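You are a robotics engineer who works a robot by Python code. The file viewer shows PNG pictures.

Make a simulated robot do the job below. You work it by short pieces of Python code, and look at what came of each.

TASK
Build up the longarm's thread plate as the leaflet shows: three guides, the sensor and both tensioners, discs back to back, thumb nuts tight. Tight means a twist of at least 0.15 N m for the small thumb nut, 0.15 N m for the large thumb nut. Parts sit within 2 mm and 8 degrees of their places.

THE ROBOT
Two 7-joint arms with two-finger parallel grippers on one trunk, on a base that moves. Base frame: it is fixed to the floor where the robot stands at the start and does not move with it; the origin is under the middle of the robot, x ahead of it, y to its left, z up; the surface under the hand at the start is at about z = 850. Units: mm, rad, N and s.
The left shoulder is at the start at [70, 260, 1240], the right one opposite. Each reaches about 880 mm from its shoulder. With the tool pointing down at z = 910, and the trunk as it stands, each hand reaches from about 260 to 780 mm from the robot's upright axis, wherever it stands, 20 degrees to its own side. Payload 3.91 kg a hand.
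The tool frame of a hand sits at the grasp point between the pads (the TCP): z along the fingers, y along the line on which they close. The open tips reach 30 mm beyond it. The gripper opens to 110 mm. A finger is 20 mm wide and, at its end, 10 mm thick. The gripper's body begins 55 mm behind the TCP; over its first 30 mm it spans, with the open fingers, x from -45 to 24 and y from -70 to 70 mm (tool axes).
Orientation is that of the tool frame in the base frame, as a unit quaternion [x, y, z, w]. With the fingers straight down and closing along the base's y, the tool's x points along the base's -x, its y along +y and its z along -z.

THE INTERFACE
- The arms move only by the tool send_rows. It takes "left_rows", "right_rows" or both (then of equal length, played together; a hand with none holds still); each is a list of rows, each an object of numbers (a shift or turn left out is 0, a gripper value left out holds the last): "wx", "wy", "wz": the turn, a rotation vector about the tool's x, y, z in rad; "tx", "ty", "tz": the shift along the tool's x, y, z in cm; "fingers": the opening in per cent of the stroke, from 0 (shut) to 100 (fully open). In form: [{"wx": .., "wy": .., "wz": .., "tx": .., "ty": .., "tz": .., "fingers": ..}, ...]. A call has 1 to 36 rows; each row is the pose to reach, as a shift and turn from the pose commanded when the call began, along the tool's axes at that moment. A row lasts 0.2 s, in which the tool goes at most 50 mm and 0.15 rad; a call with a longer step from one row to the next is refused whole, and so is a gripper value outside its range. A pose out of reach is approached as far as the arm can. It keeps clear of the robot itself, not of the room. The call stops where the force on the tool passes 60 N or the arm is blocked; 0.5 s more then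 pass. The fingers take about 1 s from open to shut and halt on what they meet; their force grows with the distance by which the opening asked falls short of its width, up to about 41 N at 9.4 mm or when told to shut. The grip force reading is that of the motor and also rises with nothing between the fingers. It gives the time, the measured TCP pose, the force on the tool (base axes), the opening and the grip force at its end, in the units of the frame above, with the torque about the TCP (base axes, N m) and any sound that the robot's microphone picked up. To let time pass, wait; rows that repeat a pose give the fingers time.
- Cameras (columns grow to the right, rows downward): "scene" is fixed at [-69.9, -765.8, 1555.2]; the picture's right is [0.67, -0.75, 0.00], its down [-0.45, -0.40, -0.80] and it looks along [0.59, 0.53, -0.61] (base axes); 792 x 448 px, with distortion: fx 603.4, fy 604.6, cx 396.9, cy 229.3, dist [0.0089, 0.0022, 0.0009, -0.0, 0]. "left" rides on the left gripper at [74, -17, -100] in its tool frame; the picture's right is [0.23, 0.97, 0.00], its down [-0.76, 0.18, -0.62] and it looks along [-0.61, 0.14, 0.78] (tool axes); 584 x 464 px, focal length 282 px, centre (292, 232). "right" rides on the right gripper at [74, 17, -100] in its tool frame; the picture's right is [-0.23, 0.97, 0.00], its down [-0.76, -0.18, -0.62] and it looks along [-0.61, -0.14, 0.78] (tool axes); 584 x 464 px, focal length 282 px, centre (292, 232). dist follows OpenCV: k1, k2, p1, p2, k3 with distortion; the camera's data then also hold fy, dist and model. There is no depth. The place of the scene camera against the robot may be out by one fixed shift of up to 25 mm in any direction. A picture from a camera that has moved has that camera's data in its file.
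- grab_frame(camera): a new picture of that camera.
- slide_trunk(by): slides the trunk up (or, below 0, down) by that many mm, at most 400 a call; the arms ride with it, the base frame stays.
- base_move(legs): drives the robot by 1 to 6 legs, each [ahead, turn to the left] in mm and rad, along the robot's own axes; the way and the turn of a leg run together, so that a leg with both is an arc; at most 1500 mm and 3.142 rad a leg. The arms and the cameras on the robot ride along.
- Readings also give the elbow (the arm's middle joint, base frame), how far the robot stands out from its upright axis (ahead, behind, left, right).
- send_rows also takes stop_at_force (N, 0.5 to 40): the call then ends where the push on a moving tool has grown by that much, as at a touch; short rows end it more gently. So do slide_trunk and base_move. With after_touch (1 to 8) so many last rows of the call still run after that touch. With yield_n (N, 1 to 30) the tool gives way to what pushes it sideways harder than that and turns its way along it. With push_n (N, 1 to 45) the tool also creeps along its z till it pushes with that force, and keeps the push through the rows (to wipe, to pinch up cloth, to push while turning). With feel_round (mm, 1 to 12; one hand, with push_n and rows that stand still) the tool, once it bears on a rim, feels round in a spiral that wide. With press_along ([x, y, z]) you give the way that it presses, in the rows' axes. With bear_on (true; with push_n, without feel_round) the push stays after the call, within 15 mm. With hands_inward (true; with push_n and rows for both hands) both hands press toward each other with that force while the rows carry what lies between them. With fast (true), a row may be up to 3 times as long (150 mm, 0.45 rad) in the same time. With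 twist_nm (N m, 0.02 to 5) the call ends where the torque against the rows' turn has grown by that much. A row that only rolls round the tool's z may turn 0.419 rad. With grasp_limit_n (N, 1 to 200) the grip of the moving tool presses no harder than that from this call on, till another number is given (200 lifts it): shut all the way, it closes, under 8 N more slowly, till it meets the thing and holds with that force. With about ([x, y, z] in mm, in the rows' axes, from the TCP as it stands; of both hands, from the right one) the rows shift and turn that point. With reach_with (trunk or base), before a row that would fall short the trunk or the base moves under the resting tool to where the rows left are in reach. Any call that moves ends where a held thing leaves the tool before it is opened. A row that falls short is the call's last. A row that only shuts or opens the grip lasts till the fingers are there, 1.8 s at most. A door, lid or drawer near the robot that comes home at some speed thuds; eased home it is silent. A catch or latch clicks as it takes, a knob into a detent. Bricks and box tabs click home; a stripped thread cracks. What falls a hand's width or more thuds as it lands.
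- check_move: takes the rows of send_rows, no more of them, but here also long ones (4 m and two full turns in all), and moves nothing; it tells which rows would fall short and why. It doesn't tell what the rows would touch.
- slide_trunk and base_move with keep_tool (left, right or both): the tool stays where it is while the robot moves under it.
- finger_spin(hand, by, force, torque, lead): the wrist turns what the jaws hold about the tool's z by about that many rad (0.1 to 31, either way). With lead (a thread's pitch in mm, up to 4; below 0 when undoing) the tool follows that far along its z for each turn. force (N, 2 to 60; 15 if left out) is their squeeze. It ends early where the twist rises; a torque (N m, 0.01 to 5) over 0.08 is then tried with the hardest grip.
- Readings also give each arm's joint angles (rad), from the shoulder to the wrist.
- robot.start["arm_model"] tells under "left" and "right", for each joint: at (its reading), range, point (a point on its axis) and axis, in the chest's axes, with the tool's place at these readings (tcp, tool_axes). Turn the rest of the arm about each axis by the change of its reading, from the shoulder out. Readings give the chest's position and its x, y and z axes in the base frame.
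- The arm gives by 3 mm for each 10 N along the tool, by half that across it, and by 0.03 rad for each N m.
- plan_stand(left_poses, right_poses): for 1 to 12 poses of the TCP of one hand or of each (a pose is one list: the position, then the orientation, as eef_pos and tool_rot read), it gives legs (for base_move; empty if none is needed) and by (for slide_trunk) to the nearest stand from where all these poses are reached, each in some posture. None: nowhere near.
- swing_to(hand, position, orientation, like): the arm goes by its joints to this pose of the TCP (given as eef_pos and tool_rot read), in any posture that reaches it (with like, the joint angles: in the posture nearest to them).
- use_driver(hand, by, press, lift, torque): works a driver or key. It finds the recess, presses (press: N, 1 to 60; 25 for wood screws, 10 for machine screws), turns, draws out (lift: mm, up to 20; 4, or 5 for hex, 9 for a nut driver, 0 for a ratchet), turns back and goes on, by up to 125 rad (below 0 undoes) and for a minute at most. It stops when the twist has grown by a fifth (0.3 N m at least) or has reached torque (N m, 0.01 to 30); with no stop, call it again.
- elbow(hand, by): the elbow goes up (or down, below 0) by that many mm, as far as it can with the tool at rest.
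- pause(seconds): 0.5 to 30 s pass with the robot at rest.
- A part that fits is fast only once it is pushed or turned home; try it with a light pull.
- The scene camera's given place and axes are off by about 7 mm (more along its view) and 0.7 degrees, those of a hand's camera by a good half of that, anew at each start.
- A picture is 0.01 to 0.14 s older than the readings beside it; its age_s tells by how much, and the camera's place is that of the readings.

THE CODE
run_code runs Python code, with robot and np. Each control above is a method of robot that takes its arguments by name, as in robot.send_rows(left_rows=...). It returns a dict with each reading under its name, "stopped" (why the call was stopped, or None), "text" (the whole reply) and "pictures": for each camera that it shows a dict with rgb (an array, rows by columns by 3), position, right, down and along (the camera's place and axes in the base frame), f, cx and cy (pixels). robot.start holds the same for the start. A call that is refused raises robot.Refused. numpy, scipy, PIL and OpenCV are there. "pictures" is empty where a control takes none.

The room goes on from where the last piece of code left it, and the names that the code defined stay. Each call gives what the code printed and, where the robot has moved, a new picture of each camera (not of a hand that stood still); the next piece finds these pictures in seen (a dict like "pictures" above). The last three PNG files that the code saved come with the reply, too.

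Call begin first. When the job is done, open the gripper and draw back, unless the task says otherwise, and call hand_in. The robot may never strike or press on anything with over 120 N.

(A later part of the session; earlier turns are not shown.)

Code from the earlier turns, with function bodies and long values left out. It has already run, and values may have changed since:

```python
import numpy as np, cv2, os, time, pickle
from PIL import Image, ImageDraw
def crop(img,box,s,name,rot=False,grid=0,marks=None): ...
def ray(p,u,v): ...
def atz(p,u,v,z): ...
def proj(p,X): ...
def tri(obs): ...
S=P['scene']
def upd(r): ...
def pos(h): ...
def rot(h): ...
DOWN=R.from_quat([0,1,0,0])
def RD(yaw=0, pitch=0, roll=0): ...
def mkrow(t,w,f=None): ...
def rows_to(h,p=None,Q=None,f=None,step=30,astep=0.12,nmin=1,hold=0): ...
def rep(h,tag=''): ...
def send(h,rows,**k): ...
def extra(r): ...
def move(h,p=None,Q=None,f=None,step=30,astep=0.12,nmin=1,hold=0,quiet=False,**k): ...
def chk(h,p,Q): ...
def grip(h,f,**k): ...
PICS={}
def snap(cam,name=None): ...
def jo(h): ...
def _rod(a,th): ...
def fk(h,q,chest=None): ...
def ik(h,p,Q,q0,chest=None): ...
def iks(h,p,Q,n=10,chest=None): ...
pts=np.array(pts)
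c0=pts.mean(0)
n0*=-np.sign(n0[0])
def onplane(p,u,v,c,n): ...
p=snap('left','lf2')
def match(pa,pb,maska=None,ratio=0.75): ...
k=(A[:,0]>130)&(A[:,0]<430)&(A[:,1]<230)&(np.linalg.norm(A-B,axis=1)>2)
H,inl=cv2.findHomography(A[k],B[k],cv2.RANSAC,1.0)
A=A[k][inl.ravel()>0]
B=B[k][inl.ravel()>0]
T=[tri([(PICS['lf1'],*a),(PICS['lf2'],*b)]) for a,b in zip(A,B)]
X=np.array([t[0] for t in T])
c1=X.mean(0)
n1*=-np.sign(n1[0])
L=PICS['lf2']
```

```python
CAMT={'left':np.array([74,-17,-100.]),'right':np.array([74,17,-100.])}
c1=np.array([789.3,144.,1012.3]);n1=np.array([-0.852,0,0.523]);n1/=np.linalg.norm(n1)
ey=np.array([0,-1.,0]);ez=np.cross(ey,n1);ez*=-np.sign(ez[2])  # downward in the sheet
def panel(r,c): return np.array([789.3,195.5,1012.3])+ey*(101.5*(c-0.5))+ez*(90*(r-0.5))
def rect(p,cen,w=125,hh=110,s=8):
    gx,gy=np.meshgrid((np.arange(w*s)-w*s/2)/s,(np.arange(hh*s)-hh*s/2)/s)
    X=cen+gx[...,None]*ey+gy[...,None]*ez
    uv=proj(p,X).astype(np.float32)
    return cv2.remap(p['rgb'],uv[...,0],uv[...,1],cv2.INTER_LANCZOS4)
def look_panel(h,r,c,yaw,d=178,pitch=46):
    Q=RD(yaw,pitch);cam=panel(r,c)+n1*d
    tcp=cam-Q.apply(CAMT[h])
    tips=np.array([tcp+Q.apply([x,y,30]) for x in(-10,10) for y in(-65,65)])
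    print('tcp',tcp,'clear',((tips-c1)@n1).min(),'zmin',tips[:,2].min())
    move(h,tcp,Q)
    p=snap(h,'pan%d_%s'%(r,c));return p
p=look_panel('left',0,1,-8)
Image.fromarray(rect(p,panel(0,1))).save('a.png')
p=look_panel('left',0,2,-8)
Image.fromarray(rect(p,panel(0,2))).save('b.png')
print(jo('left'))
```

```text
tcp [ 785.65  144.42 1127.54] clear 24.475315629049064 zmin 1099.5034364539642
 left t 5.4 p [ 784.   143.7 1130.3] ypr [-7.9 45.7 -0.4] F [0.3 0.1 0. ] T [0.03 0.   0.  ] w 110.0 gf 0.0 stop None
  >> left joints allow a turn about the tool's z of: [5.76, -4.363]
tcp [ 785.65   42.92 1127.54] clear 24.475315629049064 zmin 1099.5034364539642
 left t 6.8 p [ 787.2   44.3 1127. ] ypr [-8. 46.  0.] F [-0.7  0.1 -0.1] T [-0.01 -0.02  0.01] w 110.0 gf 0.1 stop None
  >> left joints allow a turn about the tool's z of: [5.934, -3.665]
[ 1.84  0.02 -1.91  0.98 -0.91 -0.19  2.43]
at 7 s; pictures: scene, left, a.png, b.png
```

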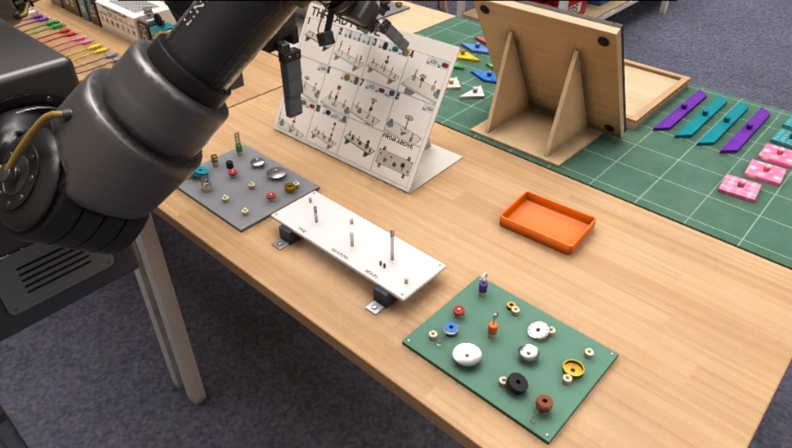

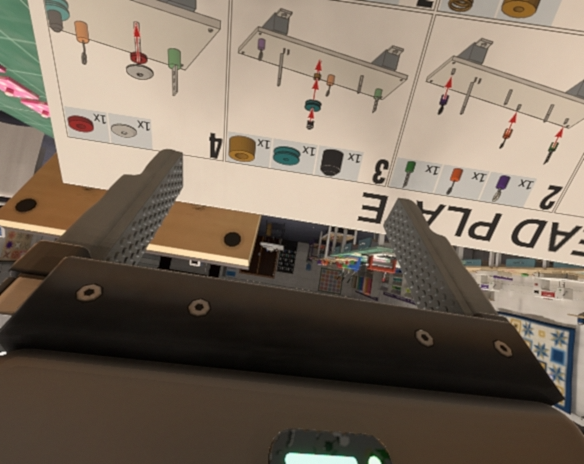

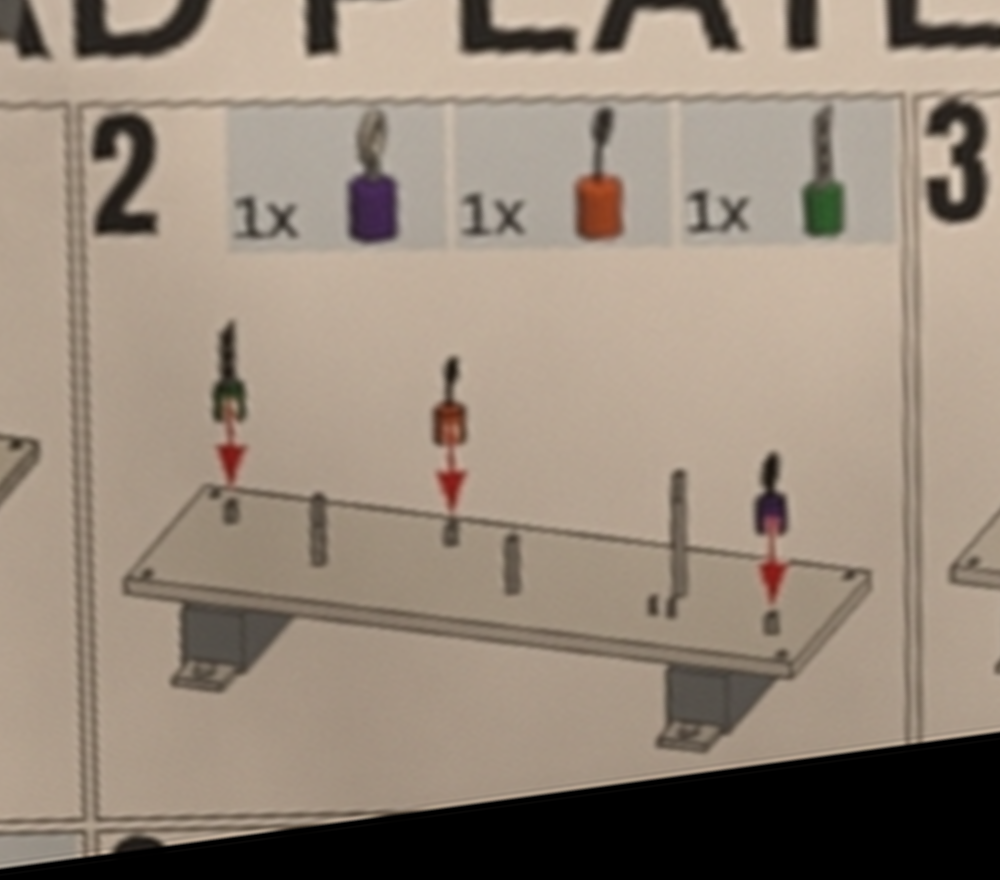

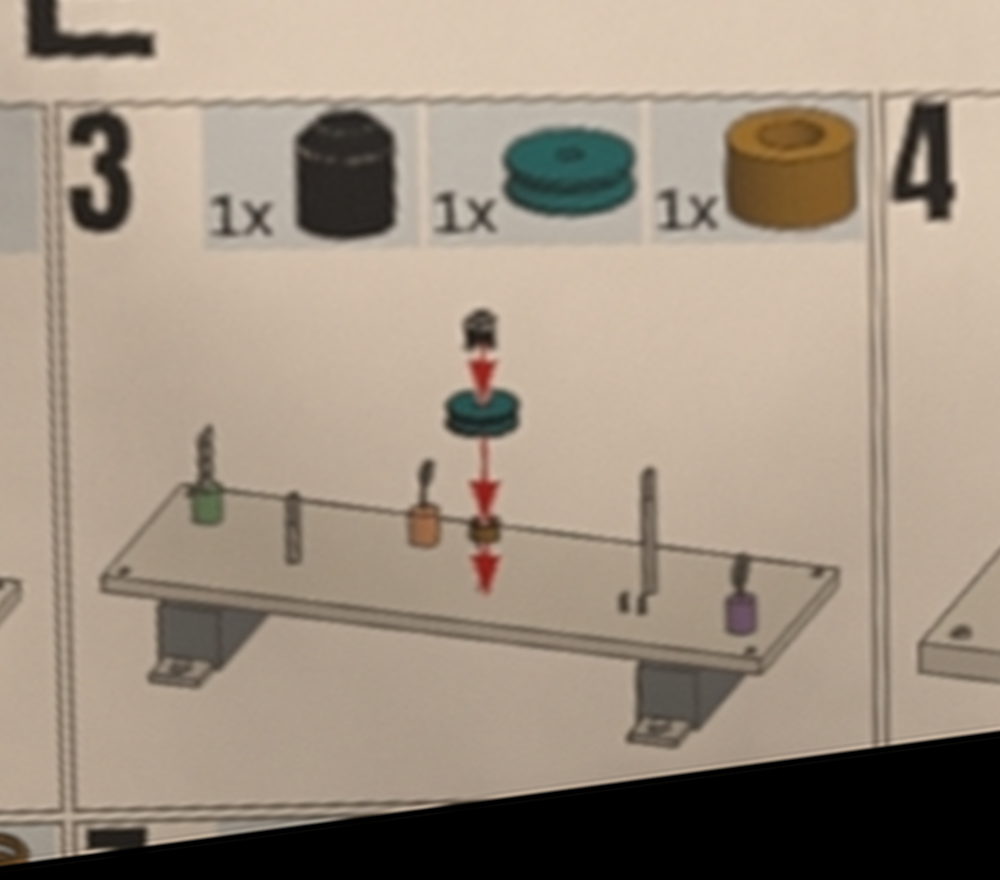

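```python
move('right',[380,-300,1200],RD(20))
def look_panel(h,r,c,yaw,d=178,pitch=46):
    Q=RD(yaw,pitch);cam=panel(r,c)+n1*d+ez*10
    tcp=cam-Q.apply(CAMT[h])
    tips=np.array([tcp+Q.apply([x,y,30]) for x in(-10,10) for y in(-65,65)])
    print('tcp',tcp,'clear',((tips-c1)@n1).min(),'zmin',tips[:,2].min())
    move(h,tcp,Q,step=25)
    p=snap(h,'pan%d_%s'%(r,c));return p
p=look_panel('left',0,3,-12)
Image.fromarray(rect(p,panel(0,3))).save('a.png')
p=look_panel('left',1,3,-12)
Image.fromarray(rect(p,panel(1,3))).save('b.png')
p=look_panel('left',1,2,-8)
Image.fromarray(rect(p,panel(1,2))).save('c.png')
print(jo('left'))
```

```text
right t 7.9 p [ 356.4 -199.7 1223.7] ypr [ 4.7  0.1 -0. ] F [-0.1 -0.3  0.5] T [ 0.    0.   -0.01] w 110.3 gf 0.1 stop None
  >> right hand out of reach, approached as far as the arm can: row 2 (row 2: joint 5, 7 at its end (1 is at the shoulder); short by 21.0 mm and 0.052 rad) | right joints allow a turn about the tool's z of: [5.934, 0.0]
tcp [ 780.09  -67.27 1119.01] clear 21.240305451939452 zmin 1090.9810200063214
 left t 9.6 p [ 780.7  -68.  1117.3] ypr [-12.   46.2   0.2] F [-0.4  0.3 -1.2] T [ 0.    0.   -0.01] w 110.0 gf 0.0 stop None
  >> left joints allow a turn about the tool's z of: [5.934, -2.793]
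tcp [ 733.01  -67.27 1042.31] clear 21.24030545193939 zmin 1014.279271977535
 left t 10.7 p [ 733.8  -66.8 1043.7] ypr [-12.1  46.1  -0.4] F [-0.7 -0.6 -0.4] T [0.04 0.06 0.01] w 110.0 gf 0.0 stop None
  >> left joints allow a turn about the tool's z of: [5.934, -2.793]
tcp [ 733.33   42.92 1042.31] clear 24.475315629049 zmin 1014.279271977535
 left t 12.2 p [ 731.7   40.4 1042. ] ypr [-8.3 45.9  0.1] F [0.6 0.3 0.7] T [0.   0.01 0.  ] w 110.0 gf 0.1 stop None
  >> left joints allow a turn about the tool's z of: [5.934, -3.491]
[ 1.77  0.11 -1.94  1.31 -0.89 -0.43  2.61]
at 12 s; pictures: scene, right, left, a.png, b.png, c.png
```

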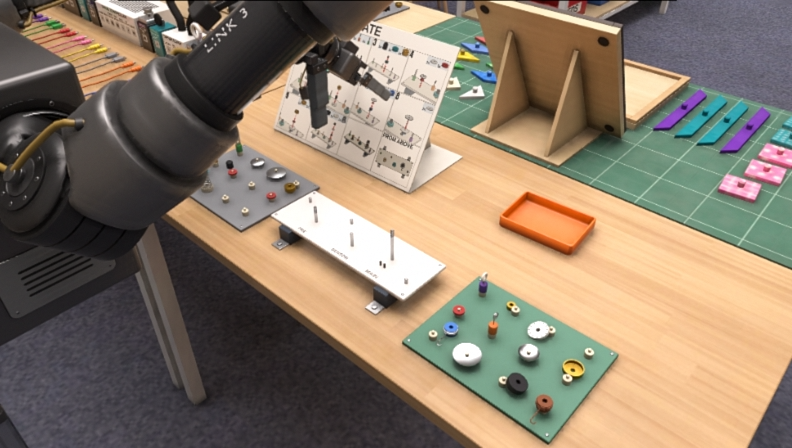

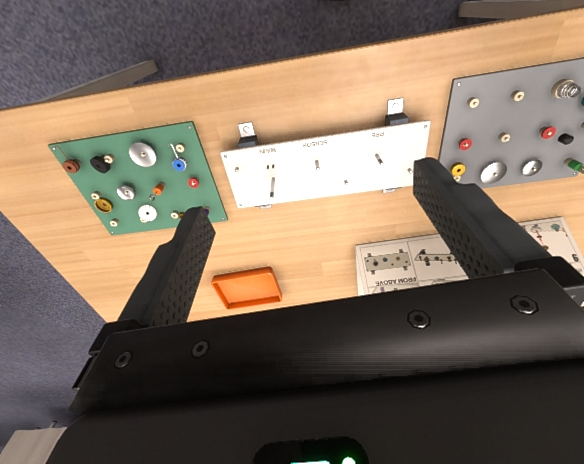

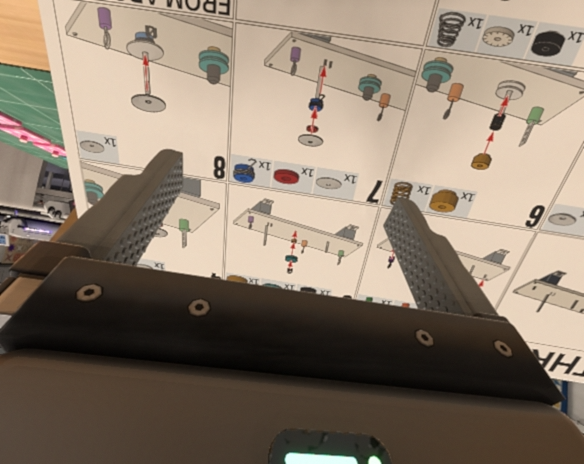

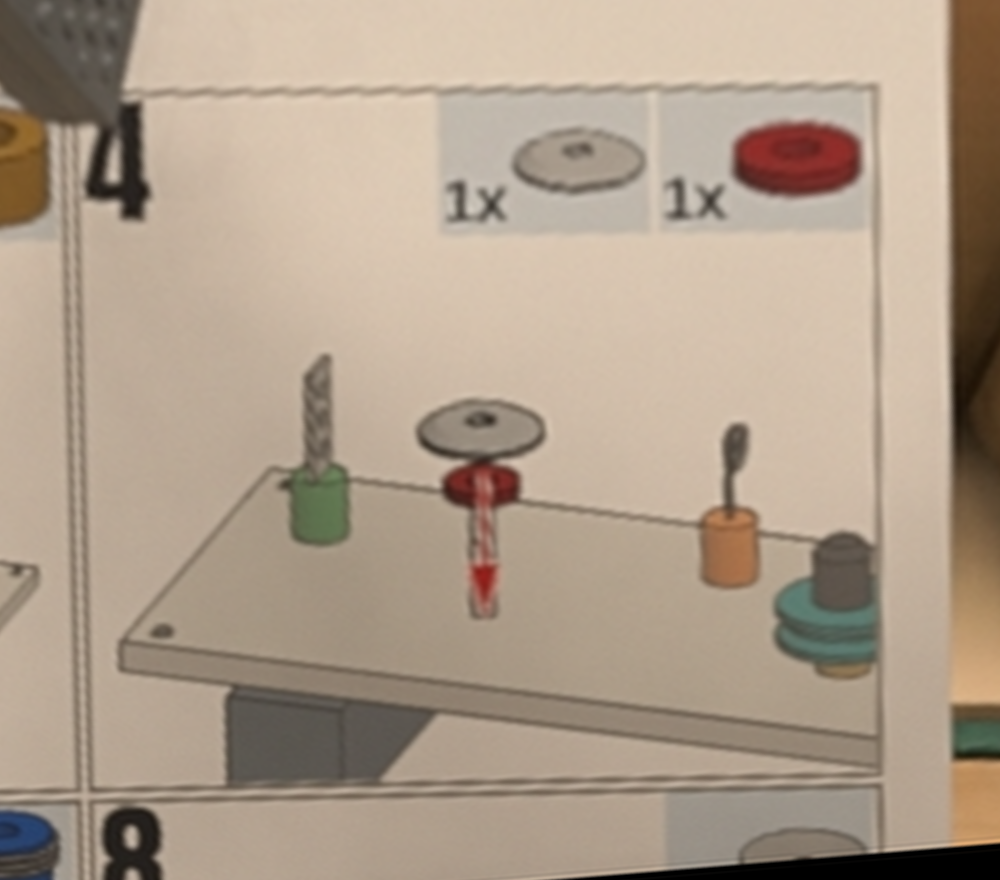

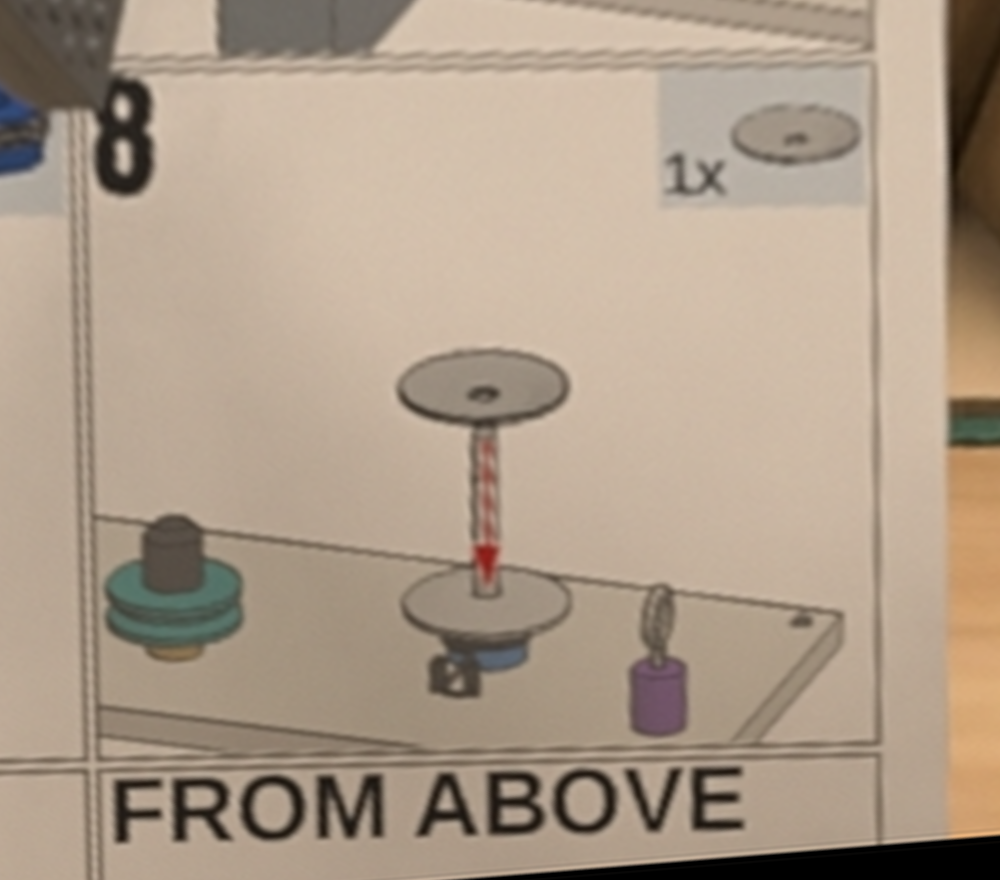

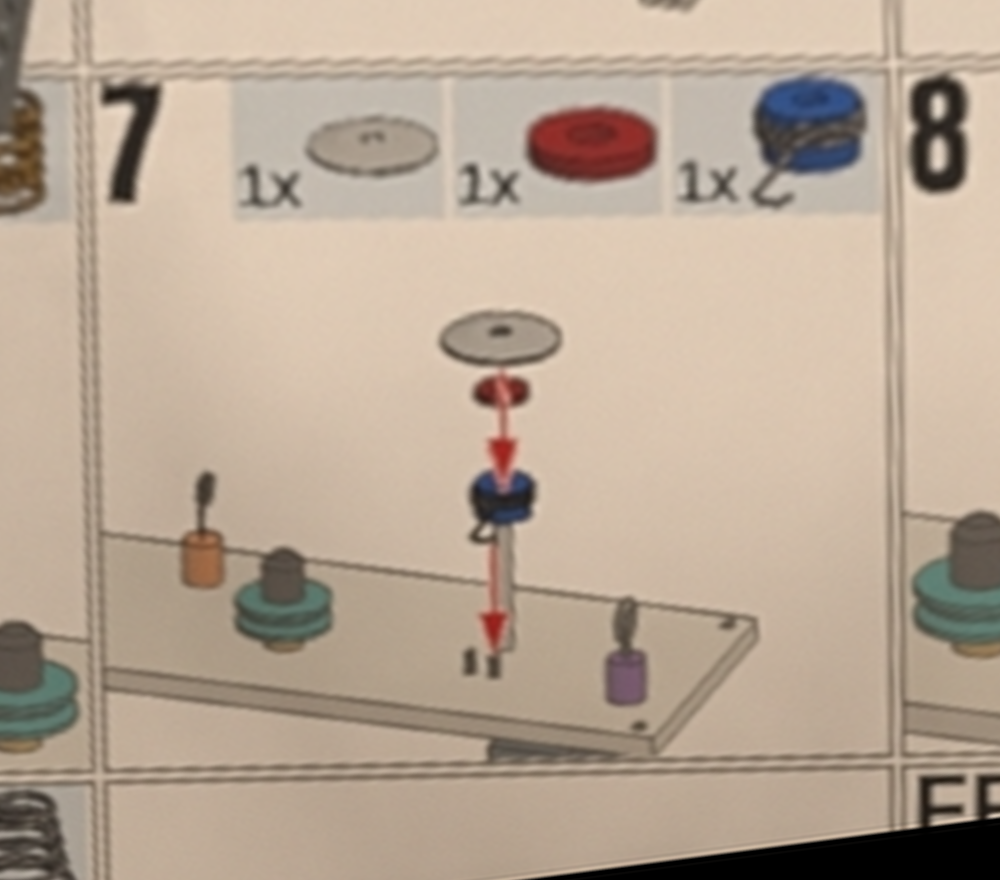

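```python
p=look_panel('left',1,1,-8)
Image.fromarray(rect(p,panel(1,1))).save('a.png')
p=look_panel('left',1,0,-8)
Image.fromarray(rect(p,panel(1,0))).save('b.png')
p=look_panel('left',2,0,-8)
Image.fromarray(rect(p,panel(2,0))).save('c.png')
print(jo('left'))
```

```text
tcp [ 733.33  144.42 1042.31] clear 24.475315629049 zmin 1014.279271977535
 left t 13.7 p [ 734.6  146.1 1041.8] ypr [-7.8 46.   0.2] F [ 0.3 -0.7  0. ] T [-0.01  0.   -0.04] w 110.0 gf 0.1 stop None
  >> left joints allow a turn about the tool's z of: [5.76, -4.189]
tcp [ 733.33  245.92 1042.31] clear 24.475315629049 zmin 1014.279271977535
 left t 15.0 p [ 731.2  243.3 1042.6] ypr [-8.2 46.   0.2] F [0.1 0.2 0.4] T [ 0.03 -0.02  0.03] w 110.0 gf 0.0 stop None
  >> left joints allow a turn about the tool's z of: [5.585, -0.873]
tcp [686.25 245.92 965.61] clear 24.47531562904891 zmin 937.5775239487484
 left t 17.1 p [688.8 247.  964.8] ypr [-7.5 45.8 -0.6] F [ 0.2 -0.1  0. ] T [-0.04  0.04 -0.01] w 110.0 gf 0.1 stop None
  >> left joints allow a turn about the tool's z of: [5.585, -0.873]
[ 1.69  0.63 -2.08  1.68 -0.57 -0.55  2.32]
at 17 s; pictures: scene, left, a.png, b.png, c.png
```

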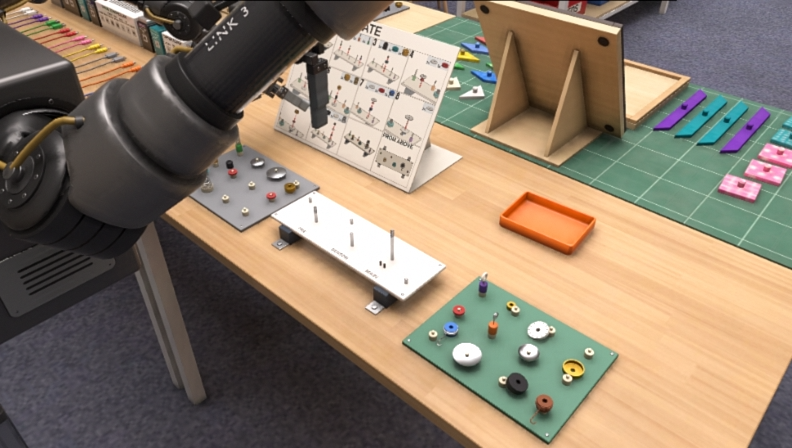

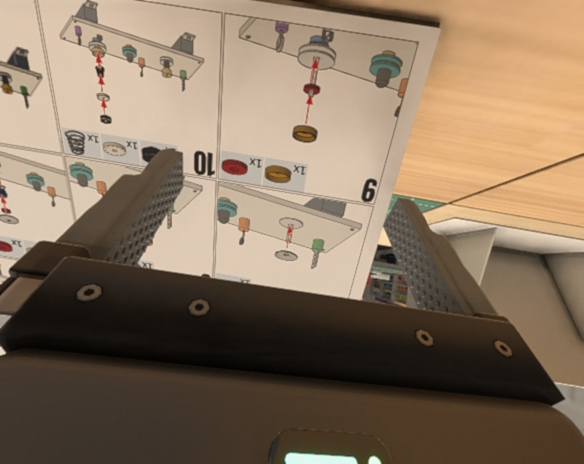

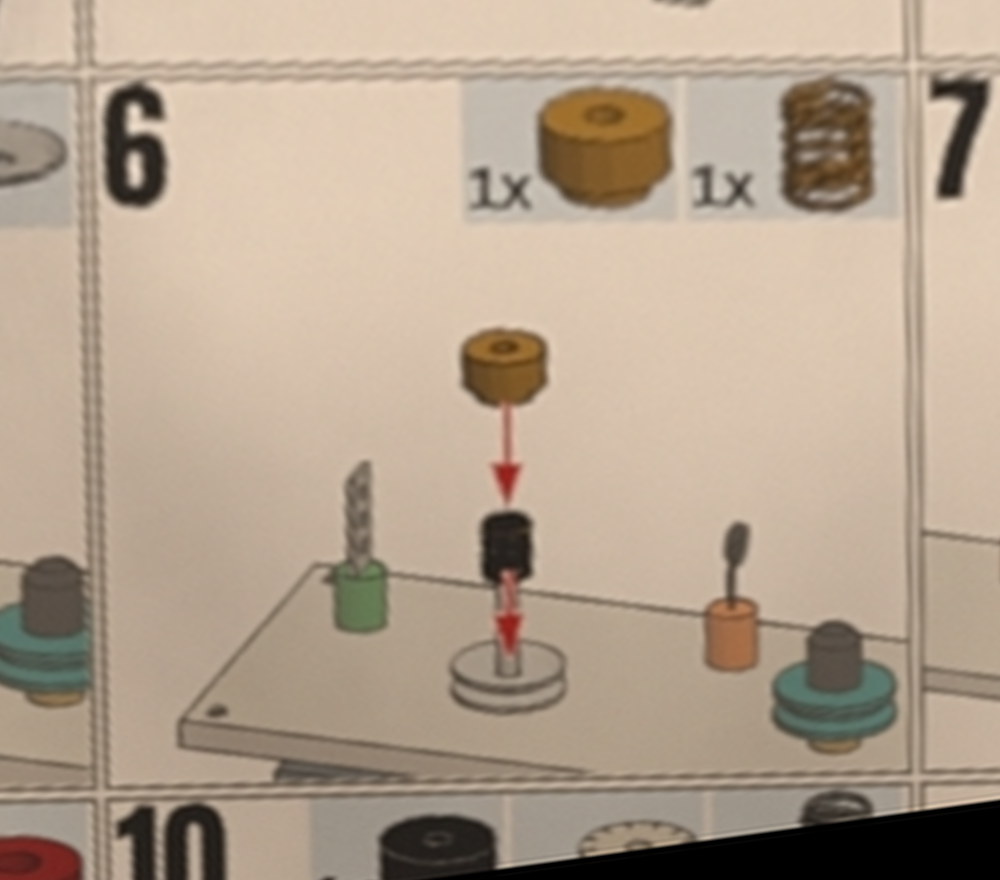

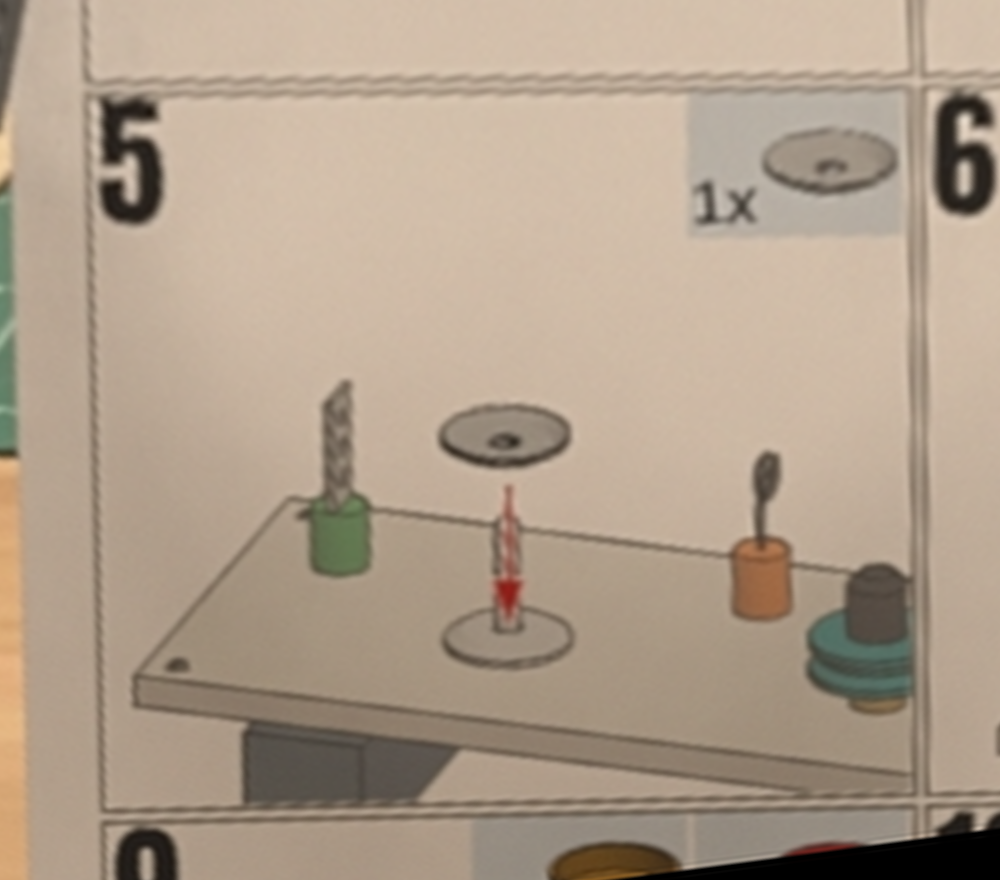

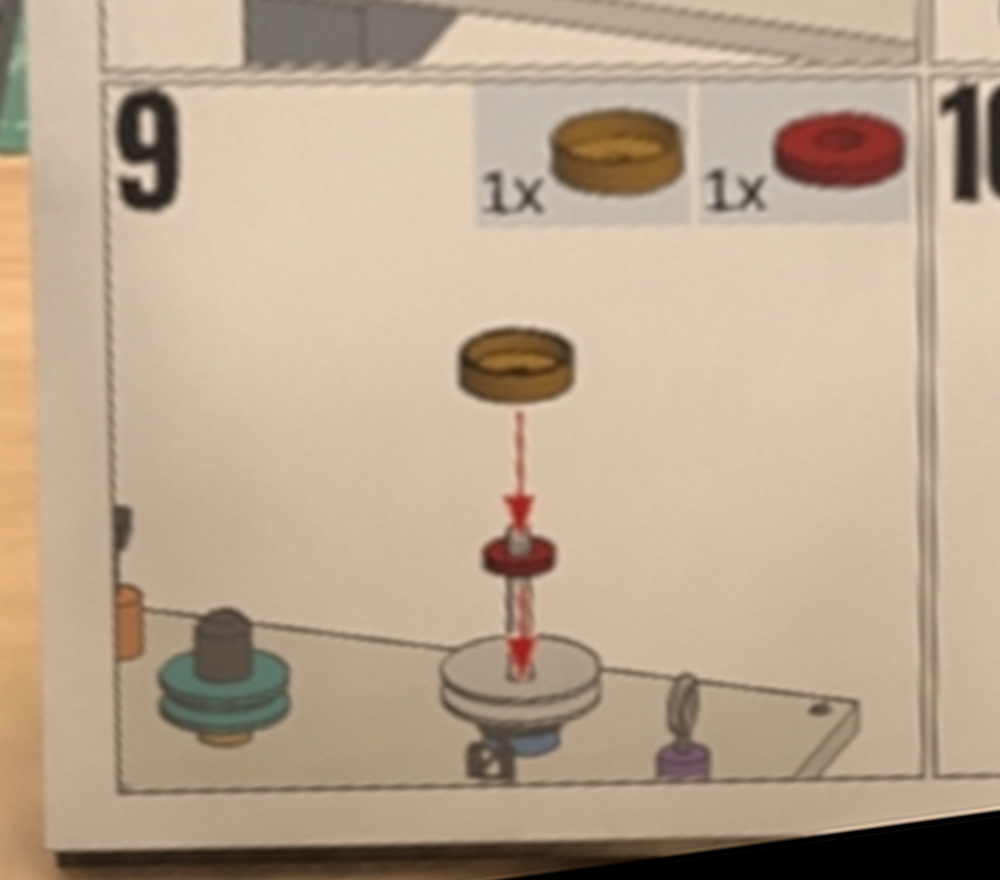

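```python
p=look_panel('left',2,1,-8)
Image.fromarray(rect(p,panel(2,1))).save('a.png')
p=look_panel('left',2,2,-8)
Image.fromarray(rect(p,panel(2,2),s=10)).save('b.png')
p=look_panel('left',2,3,-12)
Image.fromarray(rect(p,panel(2,3),s=10)).save('c.png')
print(jo('left'))
```

```text
tcp [686.25 144.42 965.61] clear 24.47531562904891 zmin 937.5775239487484
 left t 18.5 p [682.3 145.8 963.3] ypr [-8.  46.1  0. ] F [-0.1  0.4 -0.6] T [-0.02  0.    0.  ] w 110.0 gf 0.2 stop None
  >> left joints allow a turn about the tool's z of: [5.76, -3.84]
tcp [686.25  42.92 965.61] clear 24.47531562904891 zmin 937.5775239487484
 left t 20.1 p [688.7  43.2 966.6] ypr [-8.  46.1  0. ] F [ 0.6 -0.4  0.5] T [-0.01  0.    0.  ] w 110.0 gf 0.1 stop None
  >> left joints allow a turn about the tool's z of: [6.109, -3.491]
tcp [685.92 -67.27 965.61] clear 21.240305451939303 zmin 937.5775239487484
 left t 21.6 p [684.4 -69.2 966.4] ypr [-12.3  45.9   0.2] F [ 0.5 -0.1  0.3] T [-0.02  0.01  0.02] w 110.0 gf 0.2 stop None
  >> left joints allow a turn about the tool's z of: [6.109, -2.793]
[ 1.58 -0.11 -1.92  1.2  -0.86 -0.58  2.6 ]
at 22 s; pictures: scene, left, a.png, b.png, c.png
```

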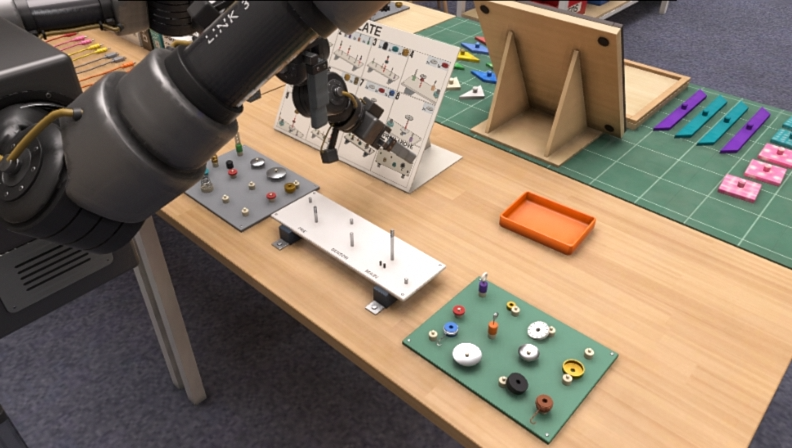

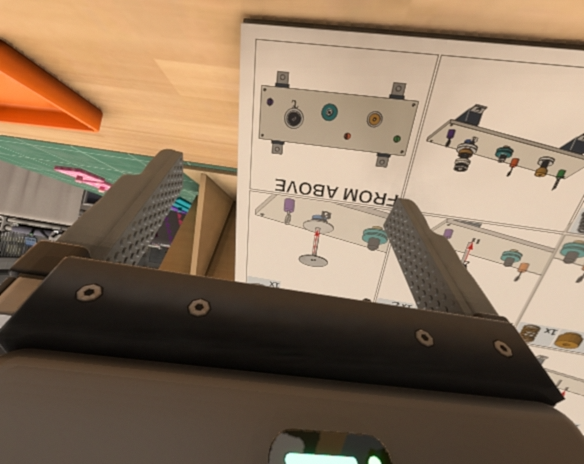

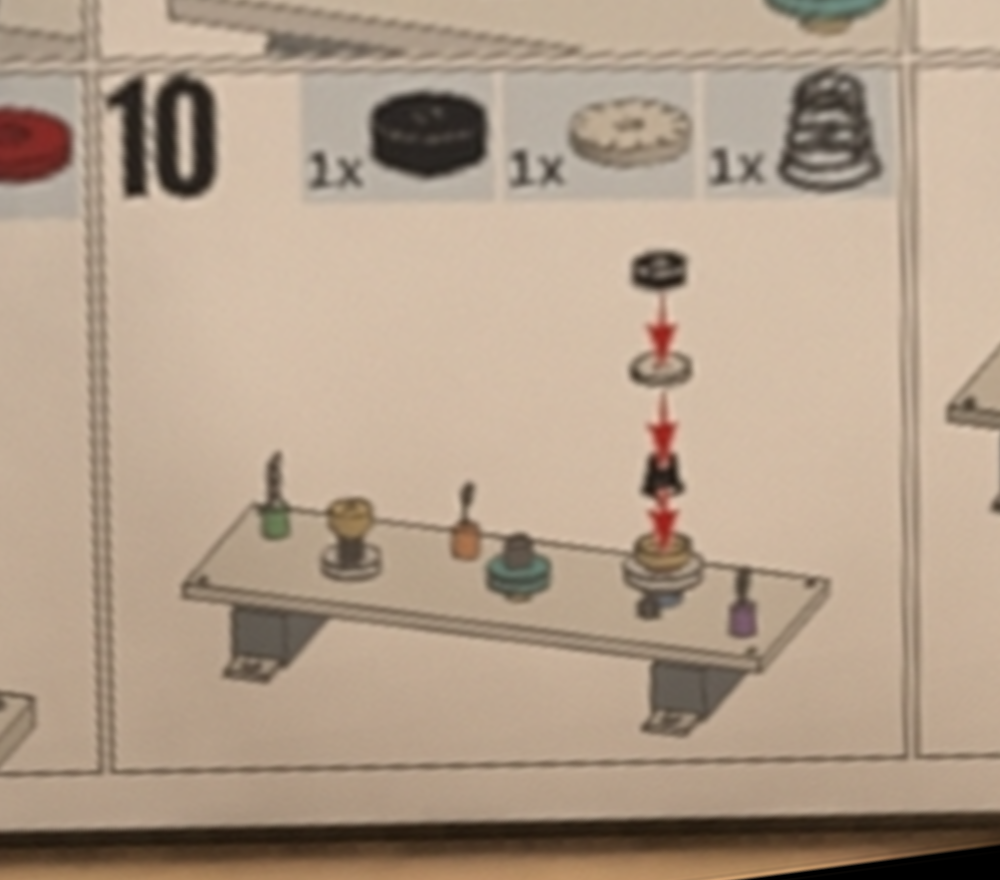

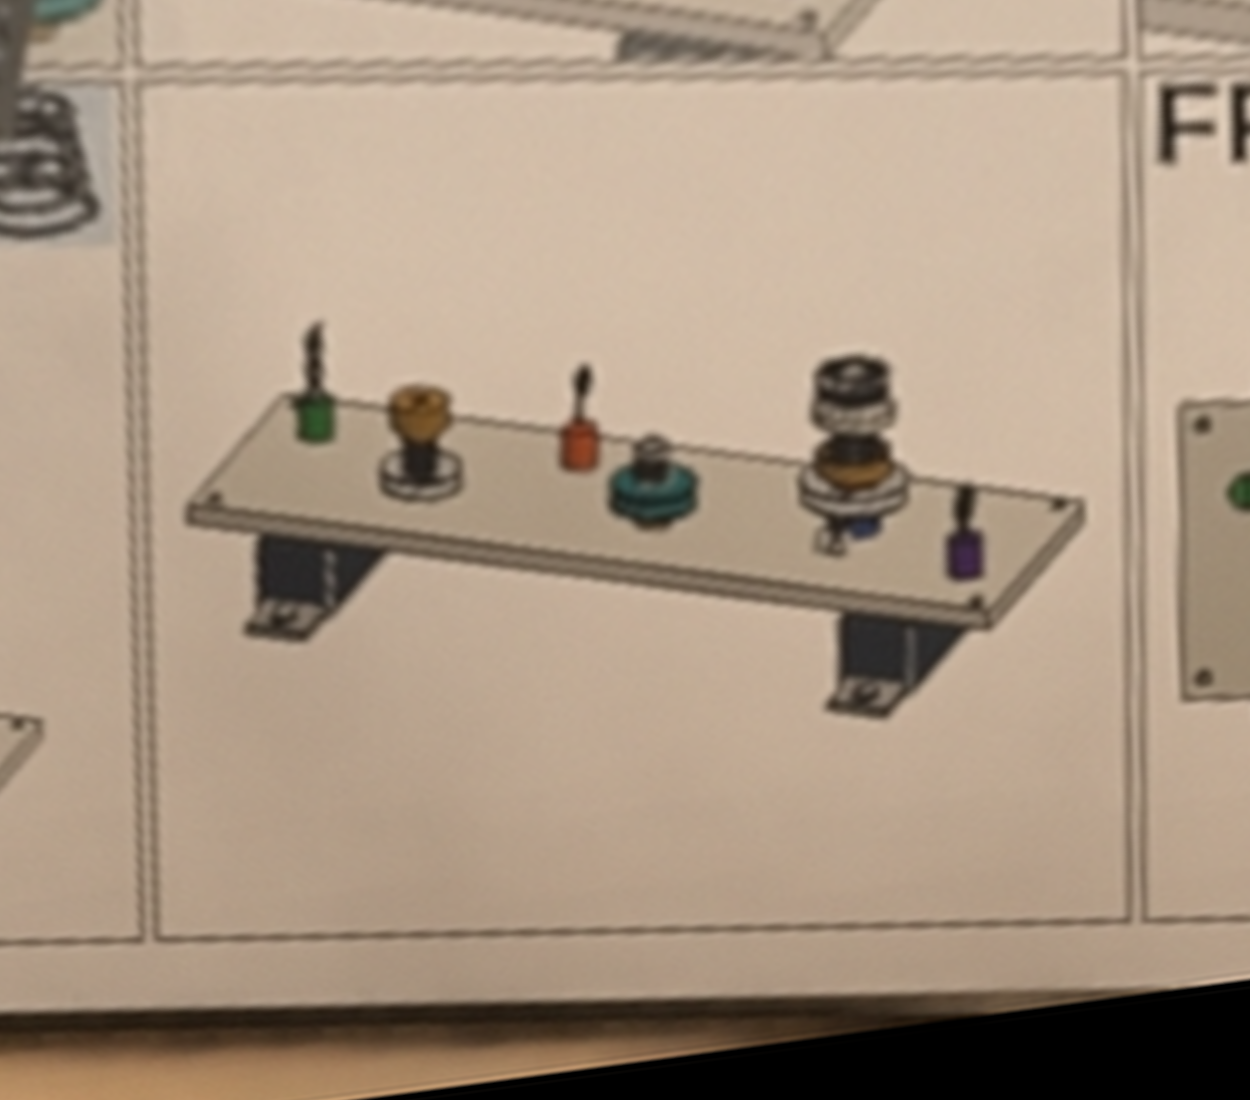

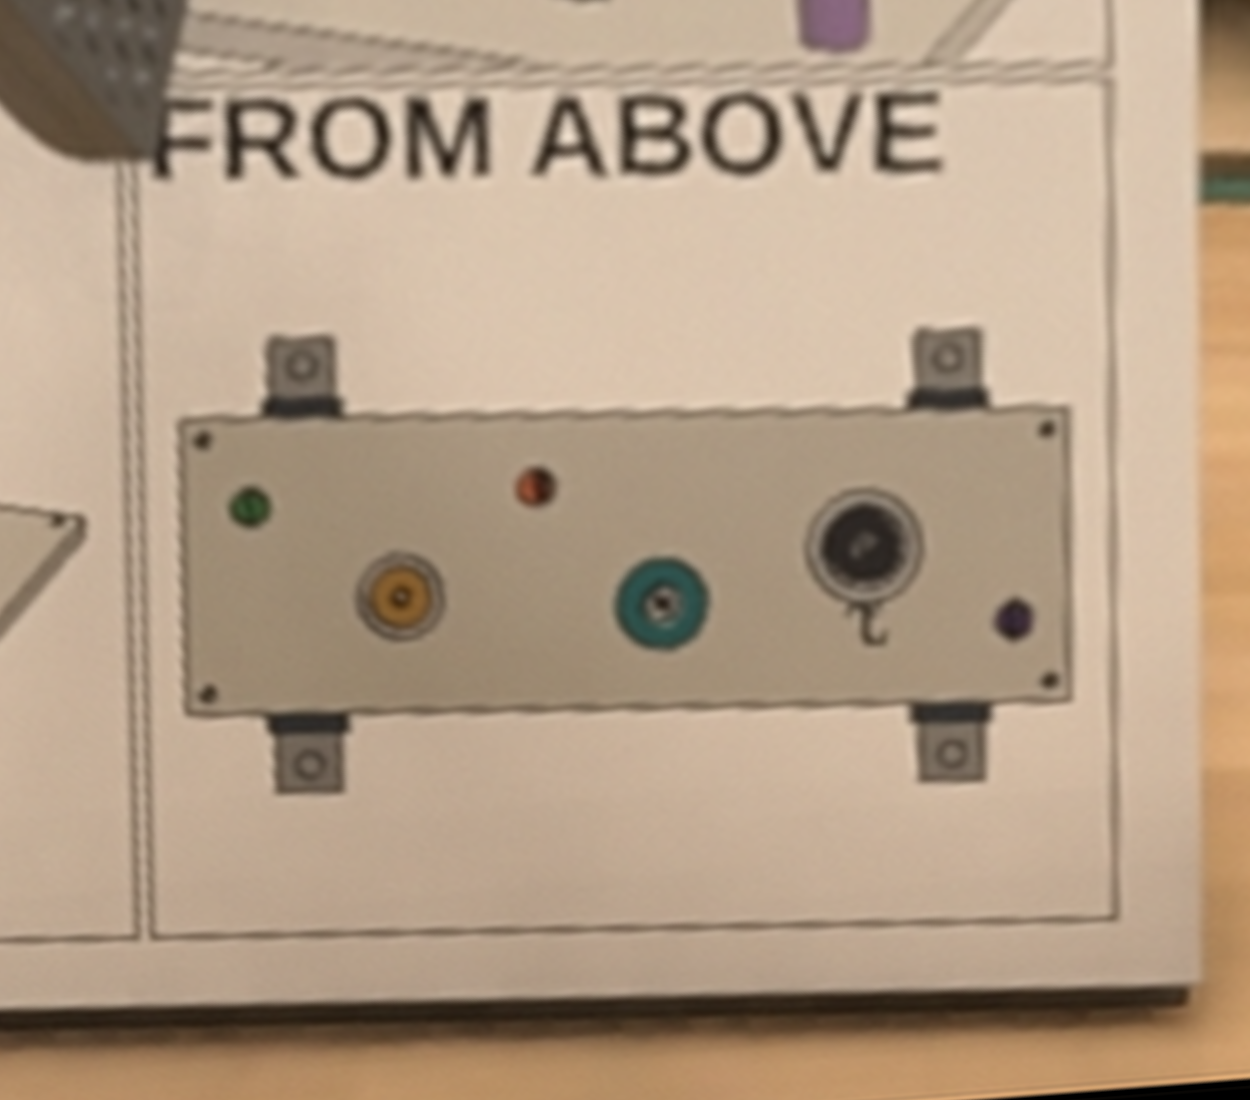

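```python
move('left',[620,20,1050],RD(-15,35))
move('left',[560,200,1020],RD(-15,0))
p=snap('left','gl0')
crop(p['rgb'],(100,0,500,300),3,'a.png',rot=True)
print(jo('left'))
```

```text
left t 23.0 p [ 619.2   20.7 1050.4] ypr [-14.9  35.1  -0.1] F [ 0.2 -0.4 -0.2] T [-0.01  0.02 -0.01] w 110.0 gf 0.0 stop None
  >> left joints allow a turn about the tool's z of: [6.109, -0.349]
 left t 24.9 p [ 561.6  199.5 1022.9] ypr [-14.9   0.1   0.1] F [0.  0.4 0.1] T [-0.01 -0.01  0.01] w 110.0 gf 0.1 stop None
  >> left joints allow a turn about the tool's z of: [5.585, -0.524]
[ 1.89  0.4  -1.99  1.62 -1.26  0.28  2.51]
at 25 s; pictures: scene, left, a.png
```

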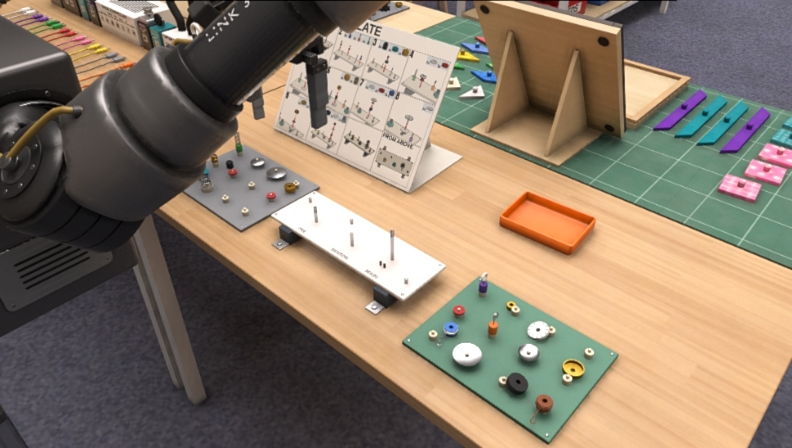

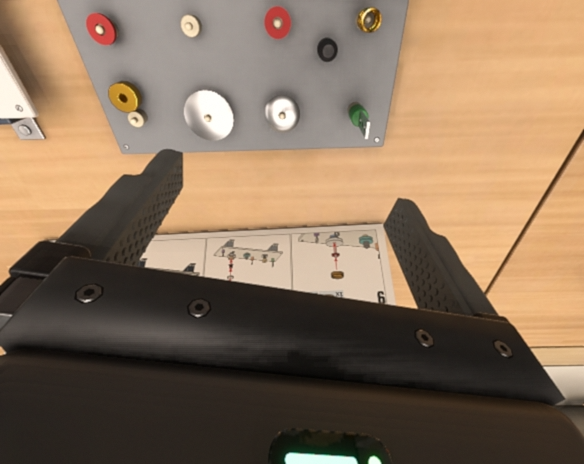

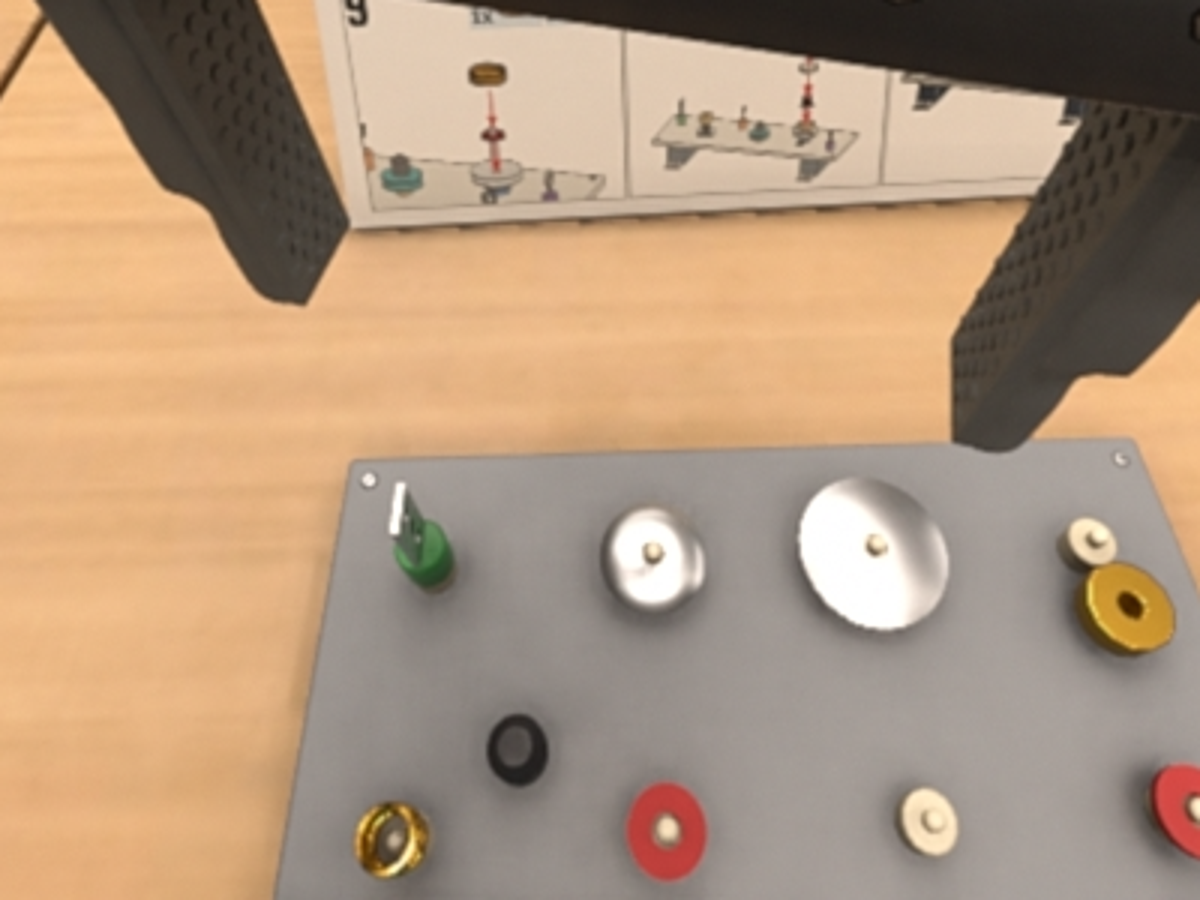

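```python
def turn(h,yaw,p=None,f=None,pitch=0):
    # go to the yaw the way that keeps joint 7 in range
    e=(rot(h)*DOWN.inv()).as_euler('ZYX',degrees=True);cur=e[0];q7=jo(h)[6]
    sg=1 if h=='left' else -1
    d=(yaw-cur+180)%360-180
    opts=[d,d-360*np.sign(d)]
    opts=[o for o in opts if abs(q7+sg*np.radians(o))<2.98] or [d]
    d=opts[0]
    n=int(np.ceil(abs(d)/120)) or 1
    p0=pos(h);p=p0 if p is None else np.array(p,float)
    for i in range(1,n+1):
        r=move(h,p0+(p-p0)*i/n,RD(cur+d*i/n,pitch),f=f,astep=0.14,quiet=i<n)
    return r
def extra(r):
    known=('t:','left_','right_','trunk travel','robot x','stands out','chest ','left joints allow','right joints allow')
    s=[l for l in r['text'].split('\n') if l.strip() and not l.startswith(known)]
    if s: print('  >>',' | '.join(s))
ims=[]
for i,y in enumerate([-15,-60,-105,-150,-195,-240,-285]):
    turn('left',y,[520,205,1010]);p=snap('left','gl%d'%(i+1));ims.append(p['rgb'][:300]);print(jo('left'))
ims.append(ims[0]*0)
Image.fromarray(np.vstack([np.hstack(ims[i:i+2]) for i in range(0,8,2)])).save('a.png')
```

```text
left t 25.8 p [ 520.2  206.  1008.6] ypr [-15.1  -0.1  -0.4] F [ 0.2 -0.6  0. ] T [ 0.   -0.03  0.02] w 110.0 gf 0.0 stop None
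[ 1.89  0.47 -1.99  1.81 -1.24  0.21  2.63]
 left t 27.4 p [ 519.9  205.4 1009.3] ypr [-60.3  -0.2   0. ] F [ 1.  -0.3  0.3] T [0.01 0.   0.  ] w 110.0 gf 0.1 stop None
[ 1.92  0.45 -2.05  1.83 -1.18  0.23  1.87]
 left t 29.1 p [ 520.6  204.9 1010.4] ypr [-105.    -0.4   -0.3] F [0.  0.1 0.8] T [0.   0.01 0.  ] w 110.0 gf 0.1 stop None
[ 1.96  0.43 -2.12  1.83 -1.12  0.25  1.1 ]
 left t 30.6 p [ 518.7  206.1 1009.2] ypr [-149.9    0.     0.5] F [-0.5  0.6 -0.8] T [-0.01 -0.01  0.01] w 110.0 gf 0.1 stop None
[ 2.01  0.41 -2.22  1.85 -1.01  0.27  0.34]
 left t 32.3 p [ 522.7  205.2 1010.6] ypr [164.9   0.2   0.1] F [ 0.  -0.3  0.1] T [0.02 0.   0.  ] w 110.0 gf 0.0 stop None
[ 2.    0.41 -2.18  1.83 -1.06  0.27 -0.46]
 left t 33.9 p [ 518.8  202.8 1009.1] ypr [119.8  -0.    0. ] F [-0.8  0.2 -0.3] T [-0.01  0.03 -0.01] w 110.0 gf 0.0 stop None
[ 2.    0.41 -2.19  1.85 -1.04  0.27 -1.24]
 left t 35.6 p [ 518.9  206.  1010.6] ypr [74.9  0.1  0.2] F [ 0.3 -0.1  0.8] T [0.01 0.   0.  ] w 110.0 gf 0.0 stop None
[ 2.01  0.41 -2.21  1.85 -1.03  0.27 -2.02]
at 36 s; pictures: scene, left, a.png
```

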